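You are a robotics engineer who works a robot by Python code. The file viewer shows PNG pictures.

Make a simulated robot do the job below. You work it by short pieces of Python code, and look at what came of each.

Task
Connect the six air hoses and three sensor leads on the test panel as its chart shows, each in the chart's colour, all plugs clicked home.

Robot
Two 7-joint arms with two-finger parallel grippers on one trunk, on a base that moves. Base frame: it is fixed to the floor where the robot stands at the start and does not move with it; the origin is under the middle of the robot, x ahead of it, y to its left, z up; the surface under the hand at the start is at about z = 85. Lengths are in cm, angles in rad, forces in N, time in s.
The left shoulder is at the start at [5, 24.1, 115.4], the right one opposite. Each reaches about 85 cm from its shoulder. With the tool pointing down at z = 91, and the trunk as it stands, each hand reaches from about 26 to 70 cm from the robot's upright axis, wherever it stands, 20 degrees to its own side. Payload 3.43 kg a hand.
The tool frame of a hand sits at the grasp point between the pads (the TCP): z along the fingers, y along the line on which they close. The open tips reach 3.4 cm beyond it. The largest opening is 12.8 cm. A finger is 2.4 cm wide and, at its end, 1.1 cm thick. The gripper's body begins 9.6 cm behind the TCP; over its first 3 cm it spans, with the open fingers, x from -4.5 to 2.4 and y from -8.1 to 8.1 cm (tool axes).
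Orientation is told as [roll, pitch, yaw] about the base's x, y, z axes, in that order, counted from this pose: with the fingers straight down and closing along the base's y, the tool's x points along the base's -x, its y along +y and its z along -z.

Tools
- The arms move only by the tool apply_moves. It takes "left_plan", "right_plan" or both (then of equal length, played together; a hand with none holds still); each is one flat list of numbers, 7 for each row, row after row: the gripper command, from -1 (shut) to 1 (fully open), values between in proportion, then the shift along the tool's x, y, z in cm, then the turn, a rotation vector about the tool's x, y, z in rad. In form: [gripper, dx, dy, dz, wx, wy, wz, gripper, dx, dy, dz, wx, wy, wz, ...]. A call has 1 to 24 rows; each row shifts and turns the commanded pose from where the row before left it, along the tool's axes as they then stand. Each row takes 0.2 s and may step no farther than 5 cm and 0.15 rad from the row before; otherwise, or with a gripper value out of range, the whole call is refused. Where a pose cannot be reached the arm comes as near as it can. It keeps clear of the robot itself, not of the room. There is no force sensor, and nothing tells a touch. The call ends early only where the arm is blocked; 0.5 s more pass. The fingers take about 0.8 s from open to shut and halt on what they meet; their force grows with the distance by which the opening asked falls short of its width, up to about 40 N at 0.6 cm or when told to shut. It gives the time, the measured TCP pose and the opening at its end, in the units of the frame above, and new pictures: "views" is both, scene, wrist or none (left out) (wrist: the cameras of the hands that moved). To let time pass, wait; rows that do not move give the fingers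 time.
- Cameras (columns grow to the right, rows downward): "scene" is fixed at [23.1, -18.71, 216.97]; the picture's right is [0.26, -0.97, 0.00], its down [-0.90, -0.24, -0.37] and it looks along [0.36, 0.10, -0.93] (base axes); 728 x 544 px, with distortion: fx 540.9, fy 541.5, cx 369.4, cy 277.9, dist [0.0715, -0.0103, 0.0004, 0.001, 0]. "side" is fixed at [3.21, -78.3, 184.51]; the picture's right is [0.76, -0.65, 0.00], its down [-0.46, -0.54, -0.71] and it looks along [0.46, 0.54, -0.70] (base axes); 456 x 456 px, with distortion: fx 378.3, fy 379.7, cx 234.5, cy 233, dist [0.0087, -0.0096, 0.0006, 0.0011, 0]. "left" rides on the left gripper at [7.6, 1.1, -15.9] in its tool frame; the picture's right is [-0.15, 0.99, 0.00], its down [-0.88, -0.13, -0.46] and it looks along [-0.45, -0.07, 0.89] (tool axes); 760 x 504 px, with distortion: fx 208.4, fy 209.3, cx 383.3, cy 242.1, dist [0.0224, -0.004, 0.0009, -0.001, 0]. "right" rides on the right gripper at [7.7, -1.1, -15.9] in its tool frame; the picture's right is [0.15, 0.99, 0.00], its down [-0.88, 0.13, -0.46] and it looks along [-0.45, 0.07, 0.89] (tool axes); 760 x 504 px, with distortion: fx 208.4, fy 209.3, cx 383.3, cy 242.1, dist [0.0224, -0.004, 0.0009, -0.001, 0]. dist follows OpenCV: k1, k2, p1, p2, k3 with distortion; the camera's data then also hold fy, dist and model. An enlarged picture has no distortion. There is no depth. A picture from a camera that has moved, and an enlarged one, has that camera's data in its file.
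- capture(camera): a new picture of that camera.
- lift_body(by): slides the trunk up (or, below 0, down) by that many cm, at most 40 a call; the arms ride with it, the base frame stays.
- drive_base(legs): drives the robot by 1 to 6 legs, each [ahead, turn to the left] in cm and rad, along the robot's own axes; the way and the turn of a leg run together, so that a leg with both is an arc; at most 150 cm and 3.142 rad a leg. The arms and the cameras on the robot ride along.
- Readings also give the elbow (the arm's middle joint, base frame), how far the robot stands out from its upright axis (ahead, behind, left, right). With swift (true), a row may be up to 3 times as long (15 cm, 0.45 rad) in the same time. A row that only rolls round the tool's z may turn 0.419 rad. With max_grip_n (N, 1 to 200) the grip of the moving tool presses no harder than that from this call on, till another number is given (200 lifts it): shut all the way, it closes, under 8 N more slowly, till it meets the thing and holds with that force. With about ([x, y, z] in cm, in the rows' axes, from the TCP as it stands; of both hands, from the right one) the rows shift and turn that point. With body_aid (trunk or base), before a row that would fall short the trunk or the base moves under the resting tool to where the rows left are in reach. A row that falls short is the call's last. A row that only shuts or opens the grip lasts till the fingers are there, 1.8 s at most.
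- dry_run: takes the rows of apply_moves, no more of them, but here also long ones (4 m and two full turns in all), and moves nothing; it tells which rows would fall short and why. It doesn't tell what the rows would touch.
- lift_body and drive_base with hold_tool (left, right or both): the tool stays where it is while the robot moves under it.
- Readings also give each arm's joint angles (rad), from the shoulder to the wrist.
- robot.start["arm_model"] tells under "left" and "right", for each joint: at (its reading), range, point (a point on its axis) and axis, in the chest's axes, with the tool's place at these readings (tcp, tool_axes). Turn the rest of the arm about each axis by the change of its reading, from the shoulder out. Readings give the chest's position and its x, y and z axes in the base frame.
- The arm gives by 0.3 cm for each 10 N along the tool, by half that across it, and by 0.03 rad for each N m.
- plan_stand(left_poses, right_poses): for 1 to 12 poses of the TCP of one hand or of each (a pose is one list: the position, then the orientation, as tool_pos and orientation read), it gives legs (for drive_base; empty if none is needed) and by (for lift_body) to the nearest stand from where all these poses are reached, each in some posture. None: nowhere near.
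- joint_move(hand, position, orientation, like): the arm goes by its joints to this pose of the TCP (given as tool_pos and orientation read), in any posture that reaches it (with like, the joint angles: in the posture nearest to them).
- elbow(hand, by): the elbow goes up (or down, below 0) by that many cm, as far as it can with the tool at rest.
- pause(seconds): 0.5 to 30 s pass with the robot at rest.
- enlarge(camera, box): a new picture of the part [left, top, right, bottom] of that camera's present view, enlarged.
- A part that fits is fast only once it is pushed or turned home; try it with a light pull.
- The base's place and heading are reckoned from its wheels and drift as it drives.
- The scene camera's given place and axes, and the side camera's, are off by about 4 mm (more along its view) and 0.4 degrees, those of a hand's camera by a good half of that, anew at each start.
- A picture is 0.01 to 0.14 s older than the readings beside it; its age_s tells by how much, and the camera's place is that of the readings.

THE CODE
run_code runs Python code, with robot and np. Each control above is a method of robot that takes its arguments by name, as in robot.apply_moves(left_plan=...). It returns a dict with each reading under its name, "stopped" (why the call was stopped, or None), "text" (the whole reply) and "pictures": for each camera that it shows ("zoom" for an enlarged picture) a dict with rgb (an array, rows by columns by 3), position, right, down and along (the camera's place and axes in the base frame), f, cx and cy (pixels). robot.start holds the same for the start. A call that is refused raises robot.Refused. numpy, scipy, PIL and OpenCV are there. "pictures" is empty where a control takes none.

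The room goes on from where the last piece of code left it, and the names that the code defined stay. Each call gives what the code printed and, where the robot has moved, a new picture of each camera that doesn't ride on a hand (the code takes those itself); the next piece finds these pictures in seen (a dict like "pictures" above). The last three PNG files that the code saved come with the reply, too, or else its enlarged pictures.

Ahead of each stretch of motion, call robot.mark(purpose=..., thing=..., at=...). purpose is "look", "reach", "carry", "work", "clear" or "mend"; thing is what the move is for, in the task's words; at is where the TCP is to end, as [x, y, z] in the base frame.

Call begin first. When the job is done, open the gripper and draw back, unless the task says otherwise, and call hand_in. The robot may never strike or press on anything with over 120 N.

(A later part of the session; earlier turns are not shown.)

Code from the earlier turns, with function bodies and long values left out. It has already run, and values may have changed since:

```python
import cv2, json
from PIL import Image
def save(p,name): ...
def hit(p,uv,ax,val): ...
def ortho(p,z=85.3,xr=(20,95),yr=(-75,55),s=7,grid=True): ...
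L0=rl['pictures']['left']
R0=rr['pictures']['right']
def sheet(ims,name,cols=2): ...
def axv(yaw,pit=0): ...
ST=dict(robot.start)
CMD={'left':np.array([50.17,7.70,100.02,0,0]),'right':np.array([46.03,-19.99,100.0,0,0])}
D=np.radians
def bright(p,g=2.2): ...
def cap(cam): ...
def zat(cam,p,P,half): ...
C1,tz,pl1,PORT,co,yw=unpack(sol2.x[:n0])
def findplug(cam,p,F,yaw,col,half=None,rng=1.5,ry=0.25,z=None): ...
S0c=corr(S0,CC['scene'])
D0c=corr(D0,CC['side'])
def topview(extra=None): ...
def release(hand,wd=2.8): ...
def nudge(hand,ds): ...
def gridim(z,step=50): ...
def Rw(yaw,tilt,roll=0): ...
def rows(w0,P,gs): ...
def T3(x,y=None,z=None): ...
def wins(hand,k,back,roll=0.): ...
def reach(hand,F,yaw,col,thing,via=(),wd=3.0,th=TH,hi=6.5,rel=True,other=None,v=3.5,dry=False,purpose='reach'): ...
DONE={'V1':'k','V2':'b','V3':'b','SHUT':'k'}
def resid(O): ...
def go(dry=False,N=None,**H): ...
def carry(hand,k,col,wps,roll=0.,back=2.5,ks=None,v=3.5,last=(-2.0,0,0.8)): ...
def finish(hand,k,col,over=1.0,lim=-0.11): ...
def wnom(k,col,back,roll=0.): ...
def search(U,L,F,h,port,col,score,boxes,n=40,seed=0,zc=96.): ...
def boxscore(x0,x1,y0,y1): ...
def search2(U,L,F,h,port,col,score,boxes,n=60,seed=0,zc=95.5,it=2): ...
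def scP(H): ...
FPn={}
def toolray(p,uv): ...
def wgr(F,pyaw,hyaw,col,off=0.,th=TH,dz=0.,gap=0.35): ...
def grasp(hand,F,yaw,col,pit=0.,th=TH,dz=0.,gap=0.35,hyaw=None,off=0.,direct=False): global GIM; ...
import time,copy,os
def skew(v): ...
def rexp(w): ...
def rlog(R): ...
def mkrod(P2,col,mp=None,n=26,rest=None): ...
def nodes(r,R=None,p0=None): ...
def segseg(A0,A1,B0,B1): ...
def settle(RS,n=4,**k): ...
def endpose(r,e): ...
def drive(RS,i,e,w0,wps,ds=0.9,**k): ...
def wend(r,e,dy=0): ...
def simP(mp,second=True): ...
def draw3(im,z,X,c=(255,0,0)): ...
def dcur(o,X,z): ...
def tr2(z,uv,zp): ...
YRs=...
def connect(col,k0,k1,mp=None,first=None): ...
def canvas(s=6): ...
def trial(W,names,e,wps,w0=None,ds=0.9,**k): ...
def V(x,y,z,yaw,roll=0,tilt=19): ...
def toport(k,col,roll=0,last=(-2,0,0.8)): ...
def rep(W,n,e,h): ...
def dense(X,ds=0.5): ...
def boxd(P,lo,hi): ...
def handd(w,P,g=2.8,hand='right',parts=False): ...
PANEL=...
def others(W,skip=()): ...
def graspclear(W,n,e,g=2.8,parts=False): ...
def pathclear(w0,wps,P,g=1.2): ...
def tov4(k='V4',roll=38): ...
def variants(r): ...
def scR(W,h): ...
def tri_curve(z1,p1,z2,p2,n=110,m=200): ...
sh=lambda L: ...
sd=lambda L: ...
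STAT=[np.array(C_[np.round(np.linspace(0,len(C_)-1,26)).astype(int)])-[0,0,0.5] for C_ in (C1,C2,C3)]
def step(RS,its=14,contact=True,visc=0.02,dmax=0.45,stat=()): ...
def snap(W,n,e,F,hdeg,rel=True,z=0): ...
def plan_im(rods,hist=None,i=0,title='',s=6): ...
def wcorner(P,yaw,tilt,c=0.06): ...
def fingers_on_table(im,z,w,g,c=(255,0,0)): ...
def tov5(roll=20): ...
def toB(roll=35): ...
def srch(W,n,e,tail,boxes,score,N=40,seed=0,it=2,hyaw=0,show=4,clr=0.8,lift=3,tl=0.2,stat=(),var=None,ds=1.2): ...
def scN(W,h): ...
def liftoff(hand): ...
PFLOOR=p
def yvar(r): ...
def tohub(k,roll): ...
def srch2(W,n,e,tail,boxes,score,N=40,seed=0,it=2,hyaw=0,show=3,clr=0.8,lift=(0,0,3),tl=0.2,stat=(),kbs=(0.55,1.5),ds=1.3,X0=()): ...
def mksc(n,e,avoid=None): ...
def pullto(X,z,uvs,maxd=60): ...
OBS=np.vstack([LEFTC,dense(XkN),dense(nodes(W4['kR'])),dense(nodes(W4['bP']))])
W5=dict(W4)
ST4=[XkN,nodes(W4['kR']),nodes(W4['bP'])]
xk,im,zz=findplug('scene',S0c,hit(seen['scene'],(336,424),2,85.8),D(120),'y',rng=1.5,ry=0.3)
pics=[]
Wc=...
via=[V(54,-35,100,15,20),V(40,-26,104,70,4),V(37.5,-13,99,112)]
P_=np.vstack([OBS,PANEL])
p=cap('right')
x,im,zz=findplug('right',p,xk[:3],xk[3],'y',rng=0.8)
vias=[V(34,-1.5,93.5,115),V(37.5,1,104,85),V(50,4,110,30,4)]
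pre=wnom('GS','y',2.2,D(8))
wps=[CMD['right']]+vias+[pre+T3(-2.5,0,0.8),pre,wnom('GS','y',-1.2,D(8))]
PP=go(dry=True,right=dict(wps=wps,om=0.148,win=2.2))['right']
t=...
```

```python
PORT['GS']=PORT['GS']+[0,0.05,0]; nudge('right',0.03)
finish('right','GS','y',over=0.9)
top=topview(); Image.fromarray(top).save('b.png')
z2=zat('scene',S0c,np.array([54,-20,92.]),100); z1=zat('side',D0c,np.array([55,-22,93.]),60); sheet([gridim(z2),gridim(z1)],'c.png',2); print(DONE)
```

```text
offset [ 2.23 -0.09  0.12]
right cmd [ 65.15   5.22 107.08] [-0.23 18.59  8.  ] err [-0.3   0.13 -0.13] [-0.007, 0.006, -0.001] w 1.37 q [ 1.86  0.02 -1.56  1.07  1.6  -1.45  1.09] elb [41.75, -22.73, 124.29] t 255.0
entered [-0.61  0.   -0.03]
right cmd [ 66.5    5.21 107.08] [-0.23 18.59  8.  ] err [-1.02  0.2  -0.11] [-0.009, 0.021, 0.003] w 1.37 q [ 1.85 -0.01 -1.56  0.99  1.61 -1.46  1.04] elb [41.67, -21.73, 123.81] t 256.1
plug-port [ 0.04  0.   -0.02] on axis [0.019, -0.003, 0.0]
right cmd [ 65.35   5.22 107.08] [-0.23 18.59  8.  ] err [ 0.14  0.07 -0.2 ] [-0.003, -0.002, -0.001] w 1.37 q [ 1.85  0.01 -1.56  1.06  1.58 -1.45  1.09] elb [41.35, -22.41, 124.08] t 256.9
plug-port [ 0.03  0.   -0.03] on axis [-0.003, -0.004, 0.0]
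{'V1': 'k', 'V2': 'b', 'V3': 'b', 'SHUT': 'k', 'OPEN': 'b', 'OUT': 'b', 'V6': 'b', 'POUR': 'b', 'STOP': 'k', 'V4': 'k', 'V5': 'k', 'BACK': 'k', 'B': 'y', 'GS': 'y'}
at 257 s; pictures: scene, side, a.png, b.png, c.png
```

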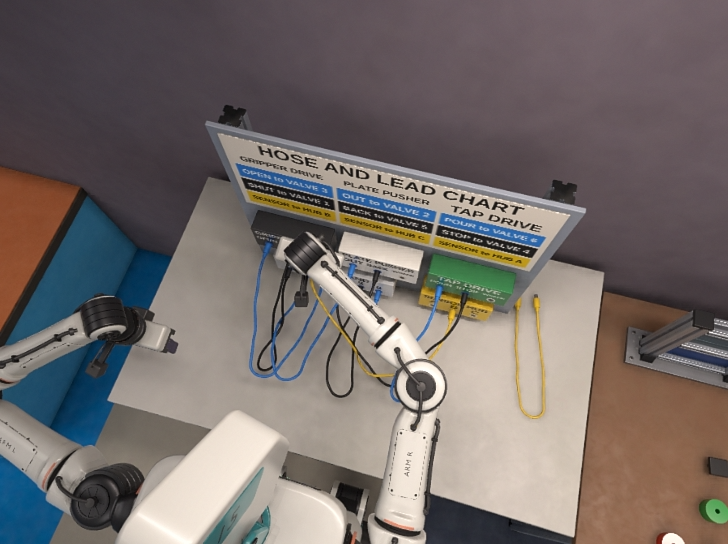

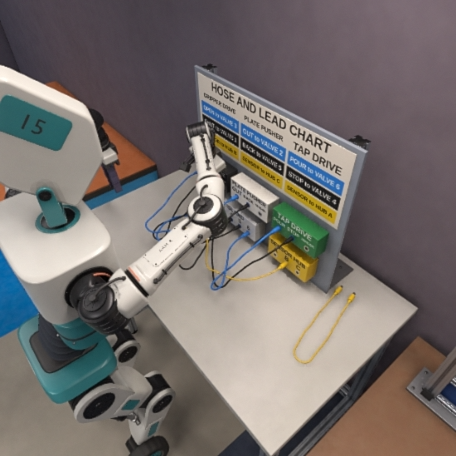

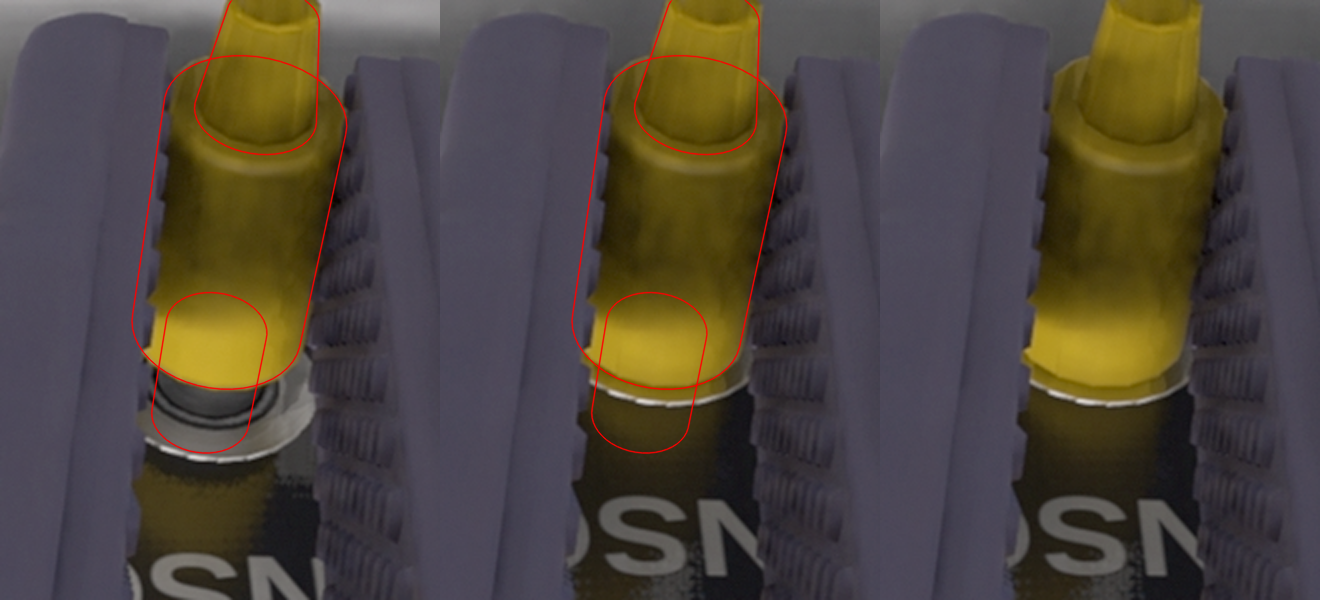

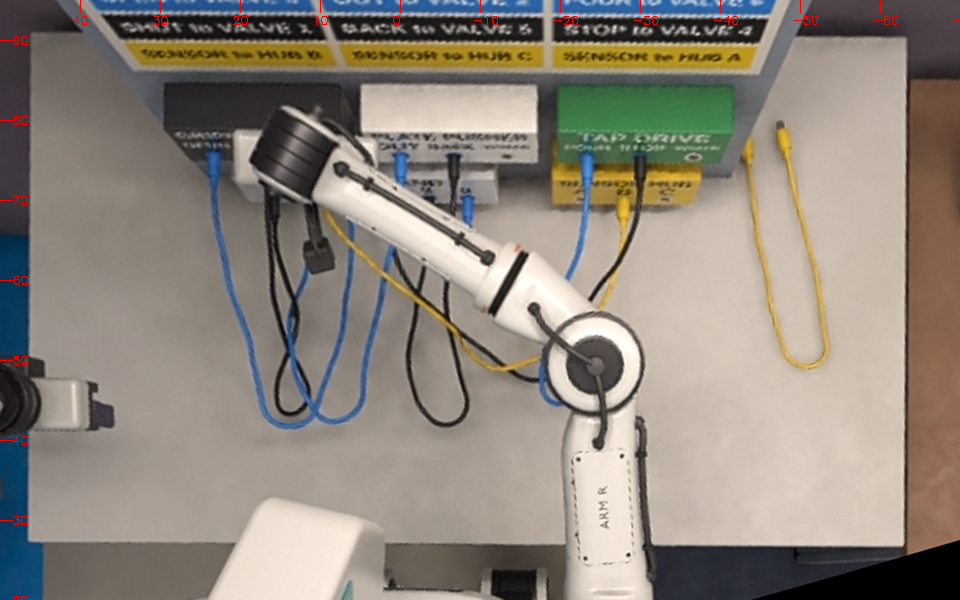

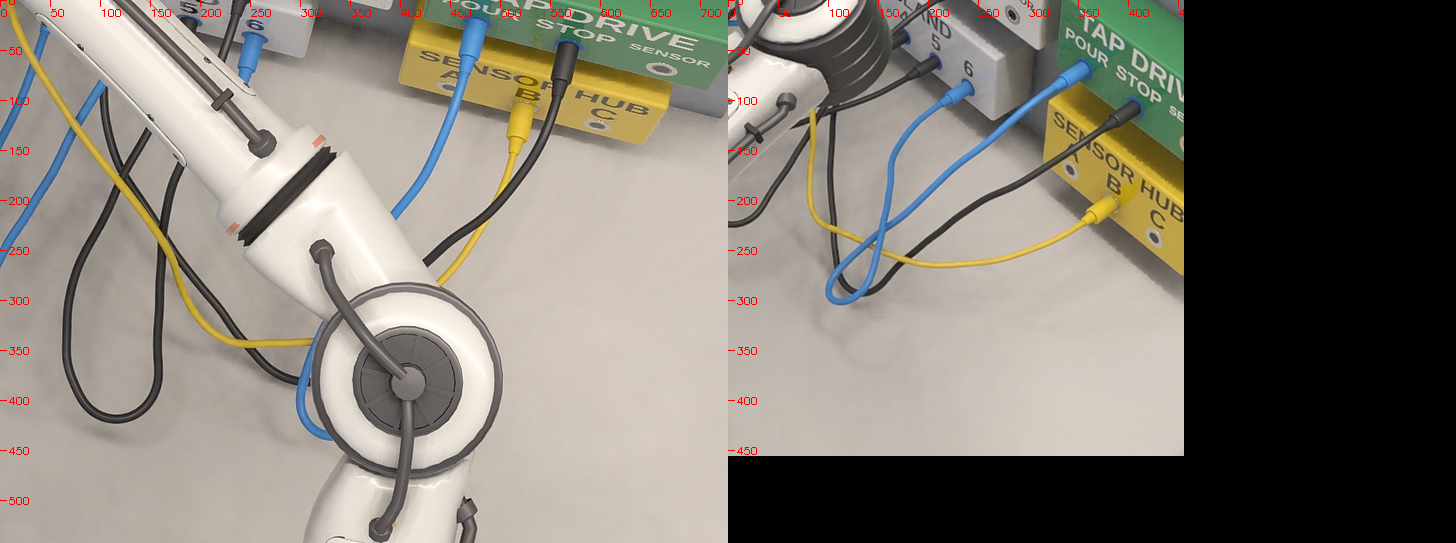

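```python
print(ST['text'][:1800]); print([k for k in ST])
pl=cap('left'); pr=cap('right'); save(pl,'a.png')
for uv in [(87,298),(20,380),(265,277)]: print(uv,hit(PFLOOR,uv,2,0),hit(PFLOOR,uv,2,50))
```

```text
time_s: 0.0
left_tool_pos: [43.28, 7.74, 100.05]
left_orientation: [0.0, 0.0, 0.0]
left_width: 12.81
left_joint angles: [1.559, 0.424, -1.295, 1.733, 1.606, -1.84, 1.312]
left_elbow: [34.14, 34.9, 115.36]
right_tool_pos: [39.27, -19.99, 100.01]
right_orientation: [0.0, 0.0, 0.0]
right_width: 12.81
right_joint angles: [1.351, 0.789, -1.023, 2.037, 1.606, -1.988, 1.211]
right_elbow: [28.06, -44.88, 111.53]
trunk travel left (down, up): [-32.5, 7.6]
robot x, y, heading: [-0.16, -0.18, 0.002]
stands out: [47.9, 28.0, 41.5, 51.9]
chest position: [0.07, -0.02, 115.48]
chest axes: [[1.0, 0.0, 0.0], [0.0, 1.0, 0.0], [0.0, 0.0, 1.0]]
['stopped', 'text', 'time_s', 'left_tool_pos', 'left_orientation', 'left_width', 'left_joint angles', 'left_elbow', 'right_tool_pos', 'right_orientation', 'right_width', 'right_joint angles', 'right_elbow', 'trunk travel left (down, up)', 'robot x, y, heading', 'stands out', 'chest position', 'chest axes', 'pictures', 'arm_model', "left joints allow a turn about the tool's z of", "right joints allow a turn about the tool's z of", 'left hand out of reach, approached as far as the arm can']
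(87, 298) [-308.67 -221.7     0.  ] [-141.25 -135.54   50.  ]
(20, 380) [-1158.98  -706.41     0.  ] [-584.26 -388.07   50.  ]
(265, 277) [ -86.26 -189.47    0.  ] [ -25.38 -118.75   50.  ]
at 257 s; pictures: a.png
```

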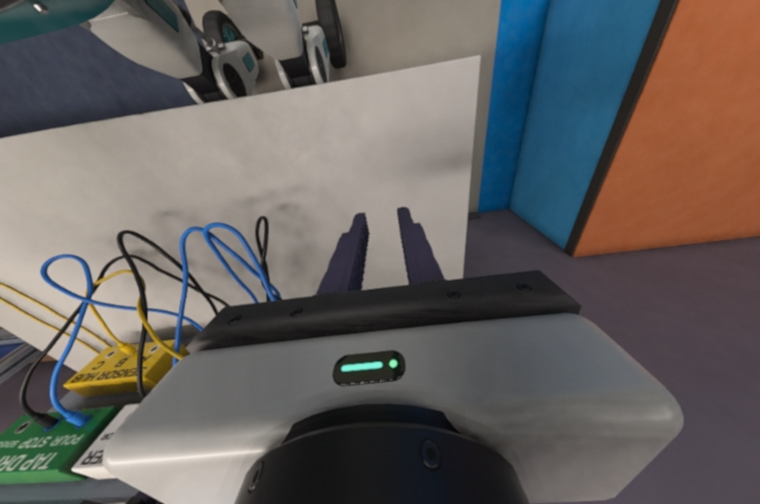

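```python
print({k:ST[k] for k in ['trunk travel left (down, up)','robot x, y, heading','stands out','chest position','left_elbow','right_elbow']})
ps=cap('scene')
for a,b in (((570,255),(82,188)),((510,210),(140,253))):
    print([np.round(hit(pl,a,0,93.4),1),np.round(hit(ps,b,0,93.4),1)])
print(hit(pl,(668,0),1,float(hit(pl,(570,255),0,93.4)[1])),hit(pl,(548,0),2,0),hit(pl,(500,0),2,0),hit(ps,(0,287),1,float(hit(pl,(570,255),0,93.4)[1])))
pics=[k for k,v in globals().items() if isinstance(v,dict) and 'rgb' in v and v['rgb'].shape[:2]==(504,760) and v.get('f',0)<260]; print([(k,np.round(globals()[k]['position']).tolist()) for k in pics])
print(os.getcwd(),len(os.listdir('.')),sorted([f for f in os.listdir('.') if 'right' in f or 'left' in f],key=lambda s:int(s.split('_')[0]) if s.split('_')[0].isdigit() else 0)[-30:])
```

```text
{'trunk travel left (down, up)': [-32.4, 7.7], 'robot x, y, heading': [6.96, 0.2, 0.001], 'stands out': [60.9, 28.0, 60.3, 29.3], 'chest position': [6.98, 0.08, 115.43], 'left_elbow': [20.41, 54.14, 117.62], 'right_elbow': [41.35, -22.41, 124.08]}
[array([ 93.4, 104.1,  49.1]), array([ 93.4, 103.6,  50.1])]
[array([ 93.4, 104.3,   2.2]), array([ 93.4, 106. ,  -5.8])]
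[ 19.66 104.09  47.92] [  5.25 104.32   0.  ] [ 2.52 85.6   0.  ] [ 51.42 104.09  59.92]
[('L0', [36.0, 9.0, 116.0]), ('R0', [32.0, -21.0, 116.0]), ('L1', [42.0, 9.0, 116.0]), ('R1', [38.0, -21.0, 116.0]), ('L2', [80.0, 39.0, 117.0]), ('L2c', [79.0, 38.0, 117.0]), ('lt', [8.0, 1.0, -16.0]), ('Lp', [31.0, 33.0, 120.0]), ('p', [44.0, -19.0, 104.0]), ('Lp_raw', [59.0, 23.0, 105.0]), ('Lg', [59.0, 23.0, 102.0]), ('Lq', [50.0, 11.0, 107.0]), ('Lqc', [50.0, 11.0, 107.0]), ('Rp', [45.0, -1.0, 104.0]), ('pr', [53.0, 3.0, 119.0]), ('PFLOOR', [41.0, -42.0, 104.0]), ('pl', [31.0, 33.0, 120.0])]
/workdir/runs/start0 10 []
at 257 s; pictures: none, as the robot has not moved
```

```python
pd_=cap('side'); tiles=[]
for nm,q in (('p',p),('PFLOOR',PFLOOR),('R0',R0),('L0',L0),('side',pd_),('scene',ps)):
    im=ortho(q,0,(-130,60),(-150,110),2.2,grid=False); im=(255*(im/255.)**0.7).astype(np.uint8)
    f=lambda x,y:(int((110-y)*2.2),int((60-x)*2.2))
    cv2.rectangle(im,f(27.4,46),f(60,-64),(255,0,0),1); cv2.circle(im,f(4,0),int(58*2.2),(0,255,0),1); cv2.rectangle(im,f(27,0),f(-52,-85),(0,255,0),1); cv2.putText(im,nm,(5,15),0,0.6,(255,255,0),2); tiles.append(im)
sheet(tiles,'a.png',3); save(p,'b.png')
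```

```text
at 257 s; pictures: a.png, b.png
```

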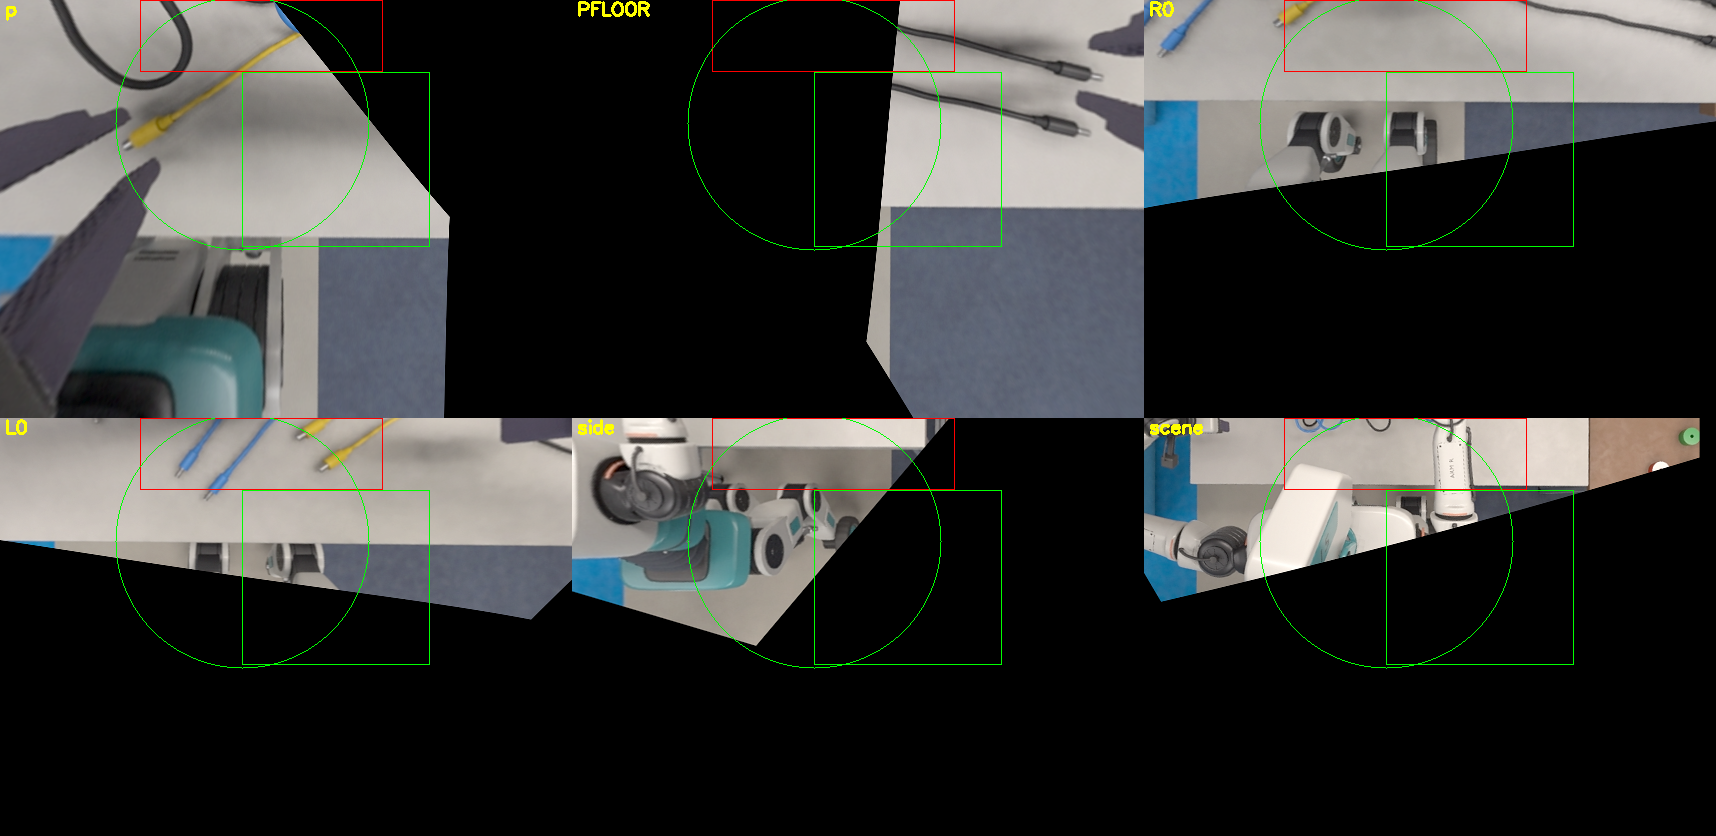

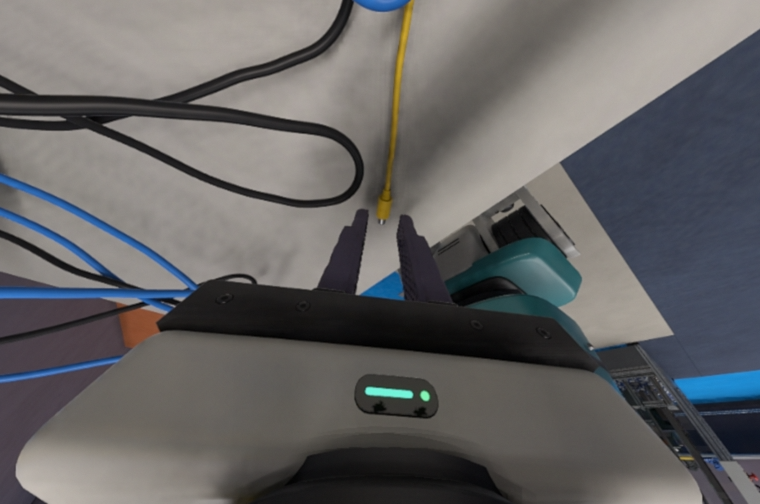

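```python
xr1,im1,_=findplug('scene',S0c,FPn['yR1'][:3],FPn['yR1'][3],'y',rng=0.6); xr2,im2,_=findplug('scene',S0c,FPn['yR2'][:3],FPn['yR2'][3],'y',rng=0.6); xr1s,_,_=findplug('side',D0c,xr1[:3],xr1[3],'y',rng=0.6)
for th in (19,22,25,28):
    wg=wgr(xr1[:3],xr1[3],xr1[3],'y',0,D(th),0,0.2); spec=dict(wps=[liftoff('right'),V(52,-12,113,0,4,20),V(58,-44,104,8,0,th),wg+T3(-5,-1,7),wg+T3(0,0,3),wg],om=0.148,win=2.5)
    PP=go(dry=True,right=spec)['right']; R=Rw(*wg[3:]); print(th,wg[:3],'wrist',np.linalg.norm(wg[:3]-29.6*R[:,2]-[11.98,-24.0,115.43]),[handd(wg+T3(0,0,z),PANEL,2.8).round(1) for z in (0,3)])
```

```text
scene plug [ 78.47 -47.63  85.8 ] 12.4 res 0.21
scene plug [ 77.62 -43.2   85.8 ] 6.7 res 0.12
side plug [ 78.49 -47.59  85.8 ] 12.9 res 0.16
rows 28 right hand would fall short: row 22, 23, 24 (row 22: the arm is stretched; short by 0.8 cm and 0.0 rad; no clear posture reaches the last pose from here; it does with the base 10.0 cm ahead and 0.0 to the left; it does with the tool turned by [0.122, -0.506, 0.0] rad about the base axes; with body_aid the robot looks for a place from which the rows are in reach)
19 [ 76.08 -48.16  88.74] wrist 60.666652774367435 [np.float64(0.5), np.float64(0.5)]
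rows 28 every row is in reach
22 [ 75.94 -48.19  88.73] wrist 59.40791122987274 [np.float64(0.5), np.float64(0.5)]
rows 28 every row is in reach
25 [ 75.81 -48.22  88.72] wrist 58.198958348833 [np.float64(0.5), np.float64(0.5)]
rows 27 every row is in reach
28 [ 75.68 -48.25  88.7 ] wrist 57.045968558323565 [np.float64(0.7), np.float64(0.7)]
at 257 s; pictures: scene, side, 1505_zoom.png, 1506_zoom.png, 1507_zoom.png
```

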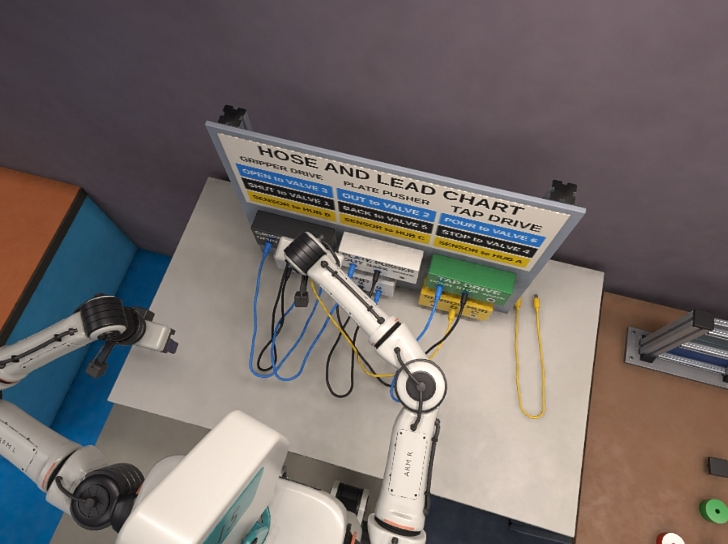

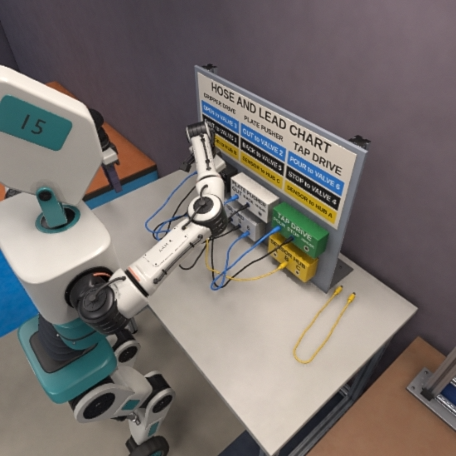

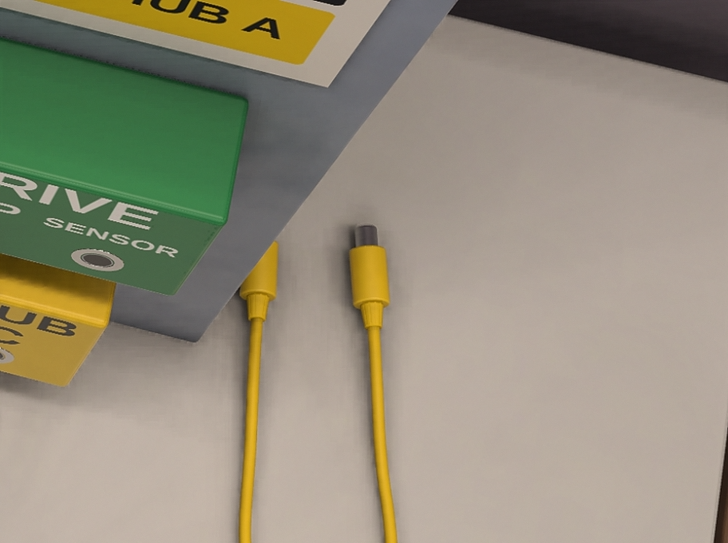

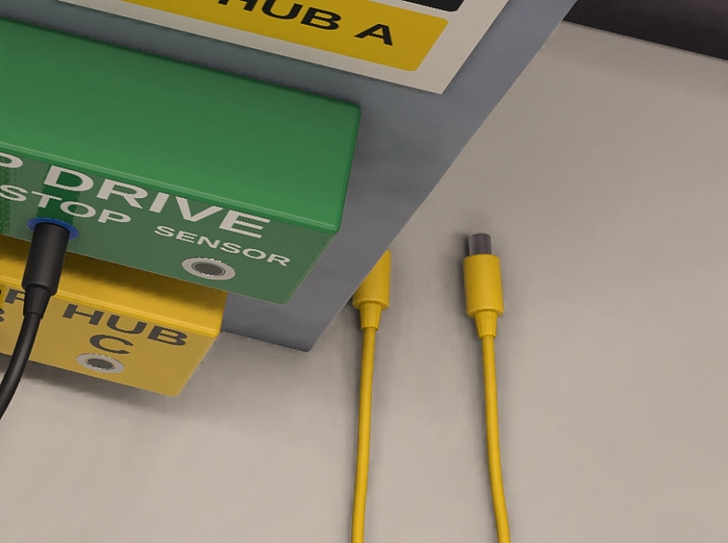

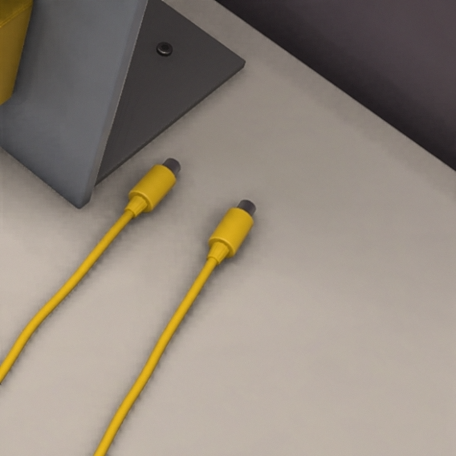

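```python
def handd(w,P,g=2.8,hand='right',parts=False):
    T=(P-w[:3])@Rw(*w[3:]); A=T.copy(); A[:,1]=np.abs(A[:,1]); sy=-1.1 if hand=='right' else 1.1
    d=dict(tip=boxd(A,[-1.2,g/2,1.6],[1.2,g/2+1.1,3.4]),fin=boxd(A,[-1.25,g/2,-3],[1.25,g/2+1.9,1.6]),root=boxd(A,[-1.4,g/2-0.2,-9.6],[1.4,g/2+2.6,-3]),hous=boxd(T,[-2.7,-6.4,-18],[2.5,6.4,-9.6]),bulge=boxd(T,[-4.6,-5.5,-18],[-2.4,2.5,-9.6]),wrist=np.maximum(np.hypot(T[:,0],T[:,1])-4.8,np.maximum(T[:,2]+18,-36-T[:,2])),cam=boxd(T,[2.5,sy-1.7,-20],[10.3,sy+1.7,-15.5]))
    return {k:round(float(v.min()),1) for k,v in d.items()} if parts else min(v.min() for v in d.values())
W7,h=trial(Wc,['yC','bP','kR','kN'],1,[V(34,-6,98,115),V(39,-3,110,80),V(52,4,111,25)]+toport('GS','y',last=(-2.5,0,1)),ds=0.4,stat=STAT[:1],dmax=0.25,its=20)
YRs2=YRs.copy(); YRs2[0]=xr1[:2]; YRs2[1]=(xr1[:3]-2.1*axv(xr1[3]))[:2]; YRs2[2]=(xr1[:3]-3.1*axv(xr1[3]))[:2]; YRs2[-1]=xr2[:2]; YRs2[-2]=(xr2[:3]-2.1*axv(xr2[3]))[:2]; YRs2[-3]=(xr2[:3]-3.1*axv(xr2[3]))[:2]
W7['yR']=mkrod(YRs2,'y'); settle([W7['yR']],2); print(endpose(W7['yR'],0),endpose(W7['yR'],1),W7['yR']['l'].sum())
EDGE=[np.array([(73.6,-36,z),(73.6,-38.5,z),(73.6,-41.1,z),(75.5,-41.1,z),(78,-41.0,z),(80.5,-41,z)]) for z in (85.4,86.0)]
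ST7=[nodes(W7[n]) for n in('yC','kR','bP')]+EDGE
t0=time.time(); oR,imsR=srch2(W7,'yR',0,tohub('C',20),[[62,70,-58,-47,90,100,-10,30],[42,60,-58,-36,91,104,-40,50]],mksc('yR',0),N=45,lift=(-1,-0.4,2),stat=ST7,kbs=(0.8,1.25),clr=0.3); print(time.time()-t0); sheet(imsR,'a.png',3)
```

```text
(array([ 78.46, -47.63,  85.7 ]), np.float64(12.464606610783854), np.float64(2.354356548461112)) (array([ 77.61, -43.2 ,  85.7 ]), np.float64(6.743726372941228), np.float64(2.359891709868185)) 61.71470568309263
2.8 [[64, -47, 97, 25], [60, -47, 91, 26]] ['(65,-48,85.7) h-42 p2 minx 36 cl 5.0 3.2', '(64,-47,85.7) h-46 p2 minx 35 cl 4.9 3.0']
2.8 [[62, -47, 95, 14], [57, -44, 94, 27]] ['(65,-48,85.7) h-45 p2 minx 35 cl 5.0 3.3', '(64,-47,85.7) h-50 p2 minx 34 cl 4.9 3.2']
3.0 [[63, -55, 96, 12], [57, -46, 95, -3]] ['(63,-47,85.7) h-52 p2 minx 34 cl 5.0 3.7', '(62,-47,85.7) h-57 p2 minx 33 cl 4.9 4.3']
88.24533605575562
at 257 s; pictures: a.png
```

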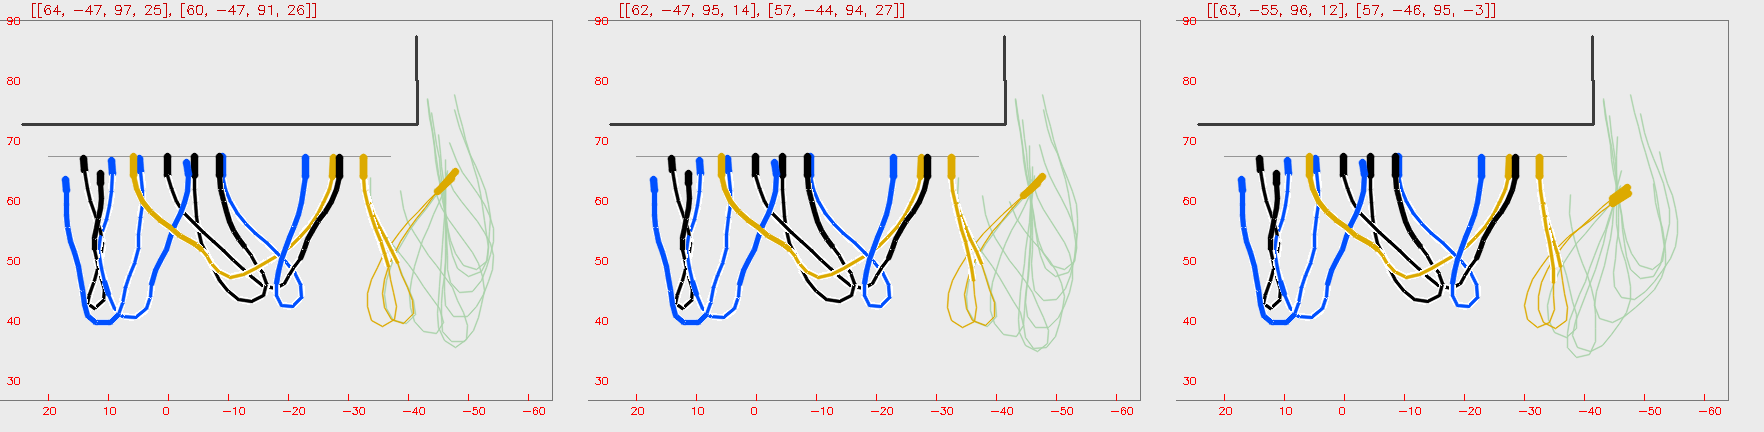

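```python
pics=[]; t0=time.time()
def kmax(r): R_=r['R']; return np.degrees(np.arccos(np.clip((R_[1:,:,0]*R_[:-1,:,0]).sum(1),-1,1))).max().round()
W8,h=trial(W7,['yR'],0,[V(63,-48,95,15),V(58,-43,94,18,8)]+tohub('C',20),ds=0.7,stat=ST7); print(rep(W8,'yR',0,h))
for via in ([V(56,-42,104,-35),V(53,-26,112,-10)],[V(50,-44,100,-45),V(46,-28,110,-20)],[V(58,-44,112,-20),V(56,-24,116,0)]):
    W,h=trial(W8,['yR','yC','bP','kR'],1,via+toport('PS','y',last=(-2.5,-0.5,1.5)),ds=0.45,dmax=0.25,its=20); print(np.round(nodes(W['yR'])[::2],1).tolist(),kmax(W['yR']),time.time()-t0); pics.append(plan_im(W.values(),h,0,'C first'))
W9,h=trial(W7,['yR','yC','bP','kR'],0,[V(63,-48,97,12),V(54,-36,110,0),V(55,-20,113,0)]+toport('PS','y',last=(-2.5,-0.5,1.5)),ds=0.5,stat=EDGE,dmax=0.3); s=rep(W9,'yR',0,h)+' cl %.1f %.1f'%graspclear(W9,'yR',1); pics.append(plan_im(W9.values(),h,0,s))
W,h=trial(W9,['yR','yC','bP','kR'],1,tohub('C',20),ds=0.45,dmax=0.25,its=20); print(np.round(nodes(W['yR'])[::2],1).tolist(),kmax(W['yR'])); pics.append(plan_im(W.values(),h,0,'PS first'))
sheet(pics,'a.png',3)
```

```text
yR free (64,-47,85.7) h-47 p2 minx 35
[[67.8, -32.5, 91.6], [62.4, -32.2, 91.1], [58.1, -30.8, 90.0], [54.2, -28.6, 88.7], [50.9, -25.7, 87.5], [47.9, -22.3, 86.5], [45.1, -18.9, 85.2], [46.2, -15.4, 87.1], [49.4, -15.2, 90.4], [52.4, -15.3, 93.9], [55.5, -15.1, 97.4], [58.7, -14.7, 100.6], [62.5, -14.4, 103.2], [67.9, -14.2, 104.1]] 50.0 5.018436908721924
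[[67.8, -32.5, 91.6], [62.4, -32.2, 91.1], [58.1, -30.8, 90.0], [54.2, -28.6, 88.7], [50.9, -25.7, 87.5], [47.9, -22.3, 86.5], [45.1, -18.9, 85.2], [46.2, -15.4, 87.1], [49.4, -15.2, 90.4], [52.4, -15.3, 93.9], [55.5, -15.1, 97.4], [58.7, -14.7, 100.6], [62.5, -14.4, 103.2], [67.9, -14.2, 104.1]] 50.0 10.943231105804443
[[67.8, -32.5, 91.6], [62.4, -32.2, 91.1], [58.1, -30.8, 90.0], [54.2, -28.6, 88.7], [50.9, -25.7, 87.5], [47.9, -22.3, 86.5], [45.1, -18.9, 85.2], [46.2, -15.4, 87.1], [49.4, -15.2, 90.4], [52.4, -15.3, 93.9], [55.5, -15.1, 97.4], [58.7, -14.7, 100.6], [62.5, -14.4, 103.2], [67.9, -14.2, 104.1]] 50.0 15.861340522766113
[[67.9, -14.2, 104.1], [62.5, -14.5, 103.2], [58.6, -15.4, 101.1], [55.0, -16.8, 98.5], [51.4, -18.0, 95.8], [47.7, -18.9, 93.2], [43.8, -19.1, 90.9], [44.9, -18.3, 87.2], [48.9, -20.4, 86.6], [52.2, -23.5, 87.4], [55.2, -26.8, 88.5], [58.5, -29.8, 89.9], [62.4, -31.9, 91.1], [67.8, -32.5, 91.6]] 57.0
at 257 s; pictures: a.png
```

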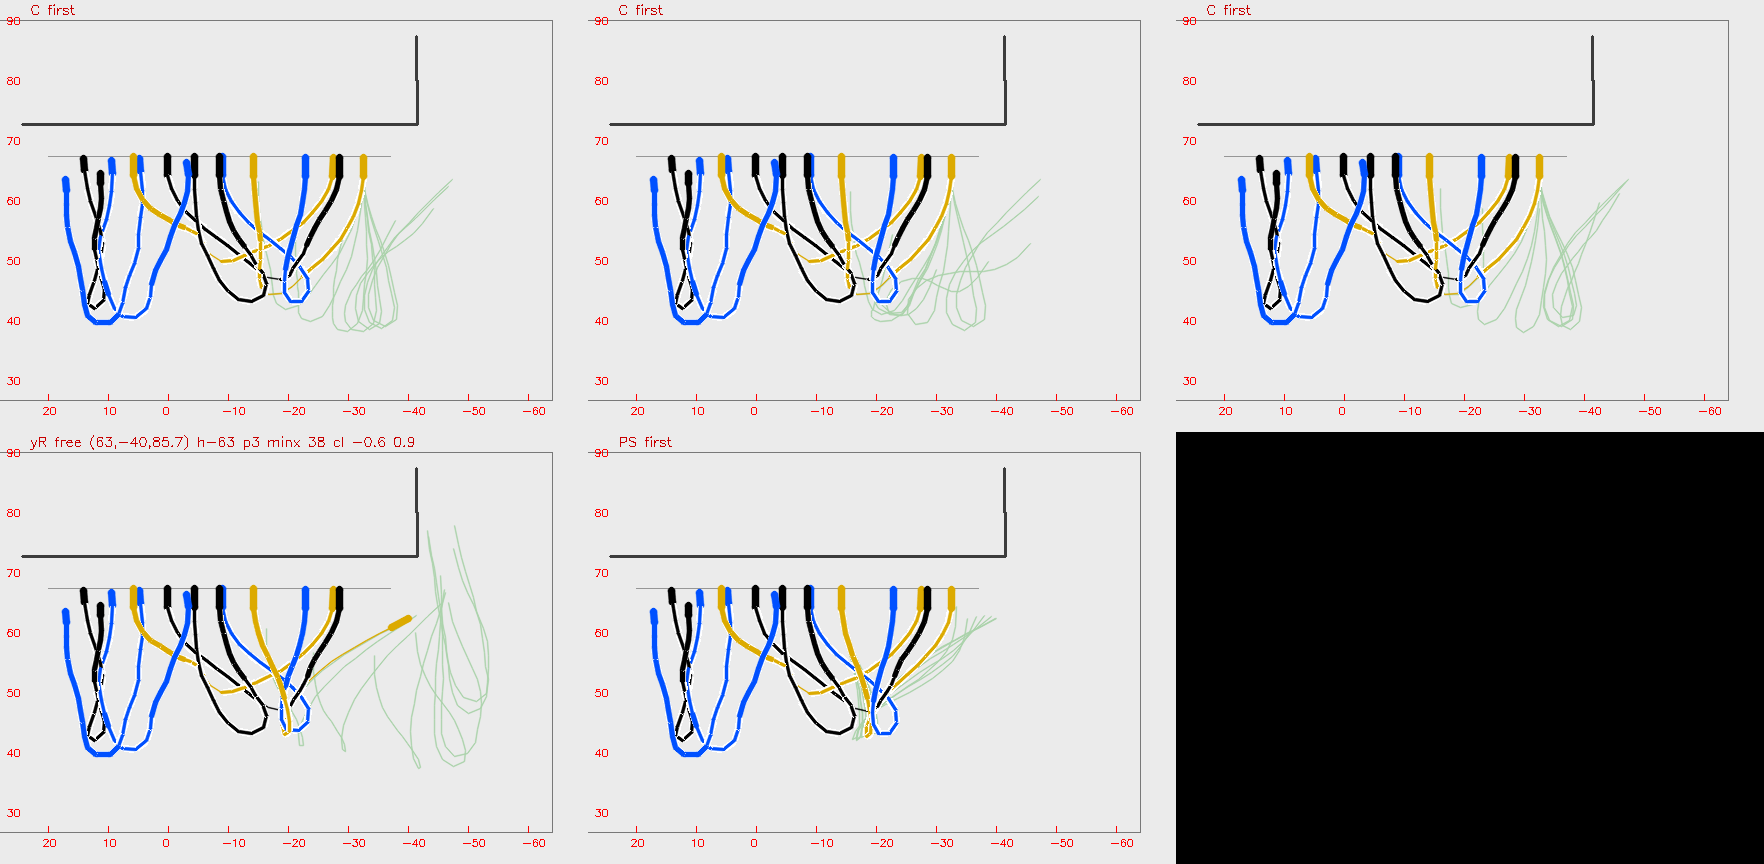

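```python
THR=D(25); wg=wgr(xr1[:3],xr1[3],xr1[3]+D(4),'y',-0.2,THR,0,0.2)
spec=dict(wps=[liftoff('right'),V(56,-12,112,0,4,20),V(60,-42,104,10,0,24),wg+T3(-3.5,-1.5,6),(wg+T3(-0.3,-0.2,3),2)],g=2.9,v=4,om=0.148,win=2.5)
PP=go(dry=True,right=spec)['right']; P_=np.vstack([others(W7),PANEL]); cl=[round(float(handd(w,P_,2.9)),1) for w in PP]; print(cl,handd(wg,PANEL,2.9,parts=True)); assert min(cl)>0.5
release('right',2.9)
robot.mark(purpose='reach',thing='yellow sensor lead plug (for HUB C)',at=wg[:3].tolist()); go(right=spec)
p=cap('right'); x,im,zz=findplug('right',p,xr1[:3],xr1[3],'y',rng=0.8); Image.fromarray(im).save('a.png'); save(p,'b.png')
ZS3=zat('side',D0c,np.array([55,-18,93.]),60); ZC3=zat('scene',S0c,np.array([54,-18,93.]),100); zs=zat('side',D0c,np.array([73,-44,100.]),40); zc=zat('scene',S0c,np.array([73,-44,100.]),50); sheet([bright(zs,1.3),bright(zc,1.3)],'c.png',2)
```

```text
rows 24 every row is in reach
[0.6, 1.3, 2.4, 3.5, 3.6, 4.8, 6.4, 6.8, 6.2, 4.2, 3.4, 2.5, 1.7, 4.3, 6.2, 5.5, 5.2, 5.5, 4.2, 4.0, 4.2, 2.9, 2.1, 1.9] {'tip': 4.6, 'fin': 3.8, 'root': 3.1, 'hous': 1.6, 'bulge': 4.7, 'wrist': 4.6, 'cam': 10.8}
right cmd [ 65.35   5.22 107.08] [-0.23 18.59  8.  ] err [-0.09  0.26 -0.09] [-0.003, -0.004, -0.001] w 2.97 q [ 1.85  0.02 -1.56  1.06  1.58 -1.45  1.09] elb [41.53, -22.6, 123.9] t 257.7
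right cmd [ 75.58 -48.69  91.72] [16.39 25.    0.  ] err [-0.08  0.25 -0.03] [0.0, -0.002, 0.005] w 2.97 q [ 1.5   0.66 -1.48  0.39  1.75 -1.18 -0.61] elb [37.43, -41.3, 114.15] t 262.9
right plug [ 78.3  -47.55  85.8 ] 12.7 res 0.35
at 263 s; pictures: scene, side, a.png, b.png, c.png
```

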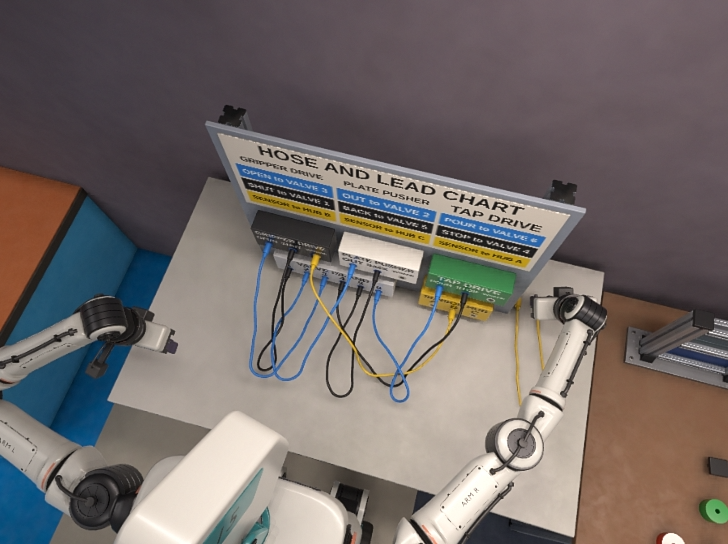

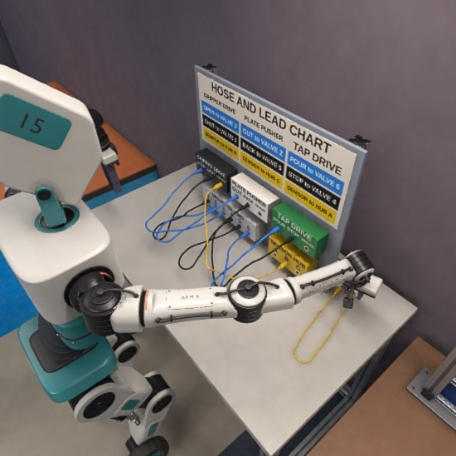

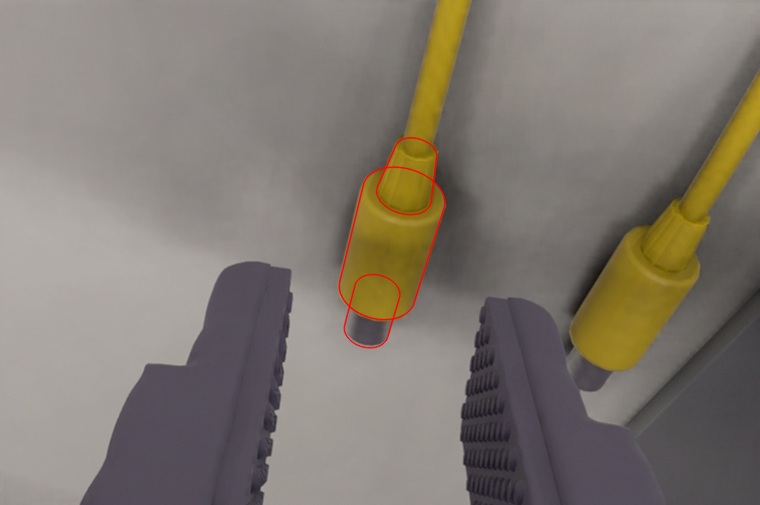

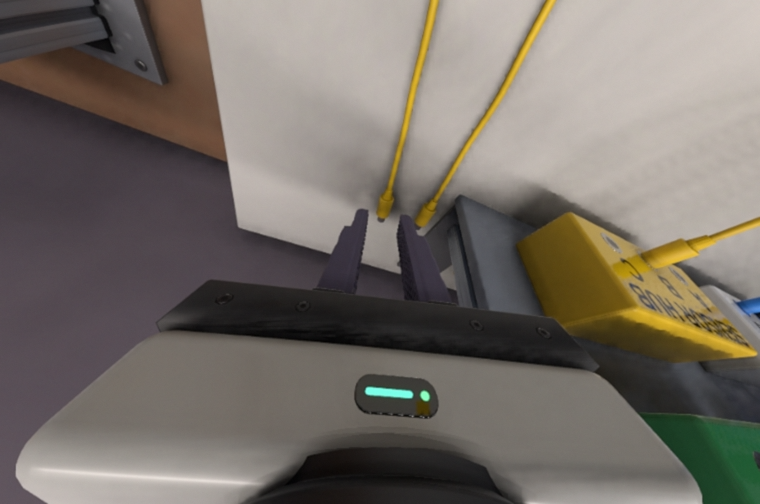

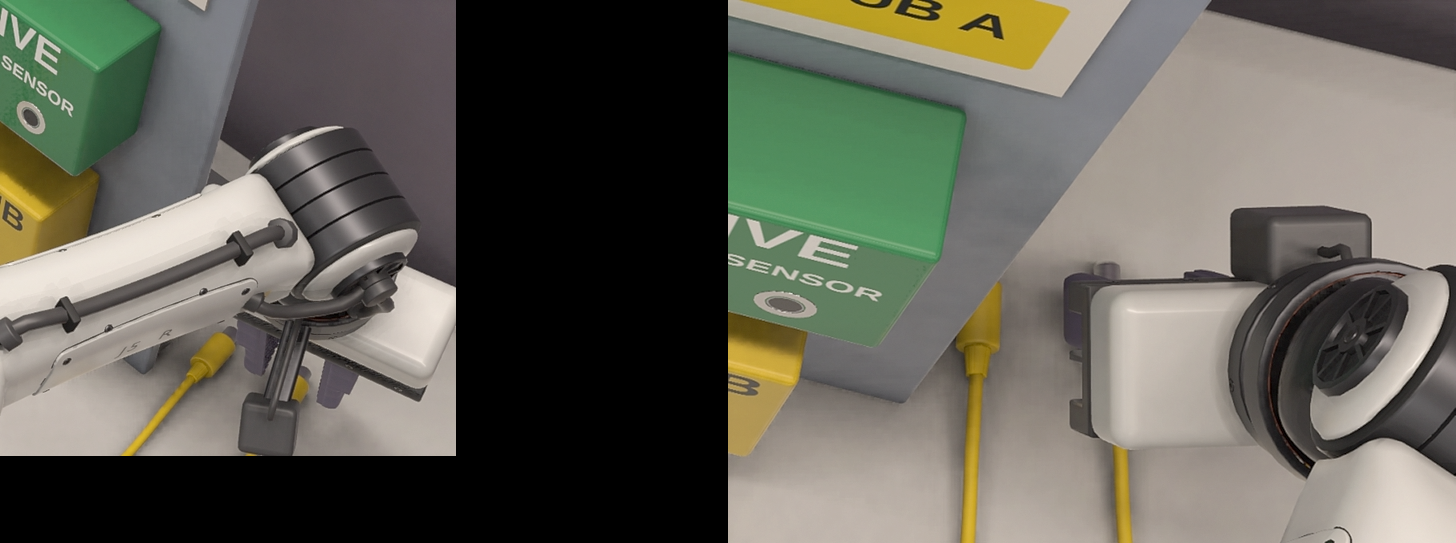

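```python
ims=grasp('right',x[:3],x[3],'y',th=THR,gap=0.15,hyaw=x[3]+D(3.5),off=-0.3,direct=True)
for ro in (15,20,25): print(ro,handd(wins('right','C',0,D(ro)),others(W7,['yR']),2.9,parts=True))
vv=[(CMD['right']+T3(-1,-0.5,2),2),V(63,-48,95,15,0,25),V(58,-43,94,16,9,25)]
F=carry('right','C','y',vv,roll=D(22),last=(-2.5,-1.8,0.8))
```

```text
right cmd [ 75.8  -48.49  88.72] [16.21 25.    0.  ] err [-0.04  0.15 -0.11] [0.003, -0.003, 0.006] w 2.97 q [ 1.45  0.59 -1.45  0.27  1.76 -1.14 -0.68] elb [38.14, -39.79, 112.57] t 263.9
at grasp [-0.1   0.06  0.  ] 0.028723715566161444 0.22051871129469972
in tool [-1.15  0.11  3.76] [-0.91 -0.    0.42] nominal [-1.37  0.    3.86]
held [-1.13  0.07  3.73]
right cmd [ 75.8  -48.49  88.72] [16.21 25.    0.  ] err [-0.03  0.17 -0.1 ] [0.001, -0.004, 0.007] w 1.32 q [ 1.45  0.59 -1.45  0.27  1.76 -1.14 -0.68] elb [38.14, -39.79, 112.57] t 264.7
15 {'tip': 2.5, 'fin': 2.8, 'root': 3.3, 'hous': 2.0, 'bulge': 5.1, 'wrist': 10.2, 'cam': 10.7}
20 {'tip': 2.5, 'fin': 3.1, 'root': 4.1, 'hous': 3.1, 'bulge': 6.2, 'wrist': 10.8, 'cam': 11.7}
25 {'tip': 2.6, 'fin': 3.4, 'root': 5.0, 'hous': 4.1, 'bulge': 7.3, 'wrist': 11.5, 'cam': 12.6}
rows 14 every row is in reach
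right cmd [ 63.03 -33.65  94.25] [-0.23 25.07 22.  ] err [ 0.    0.19 -0.08] [-0.005, -0.002, 0.008] w 1.32 q [ 1.54  1.2  -1.58  1.63  1.71 -0.98  0.46] elb [25.11, -52.19, 115.44] t 267.9
used {'PS': 0.6, 'V6': 0.67, 'A': 0.97} c [-0.08  0.05  0.11] [ 0.03 -0.02 -0.03]
plug-port (pnp) [-2.    0.1  -0.02] axis [1. 0. 0.] (stated) [-2.12  0.15  0.04]
{'PS': [0.03, 0.01], 'V6': [-0.05, 0.04], 'A': [0.02, -0.03]}
at 268 s; pictures: scene, side, b.png, a.png, c.png
```

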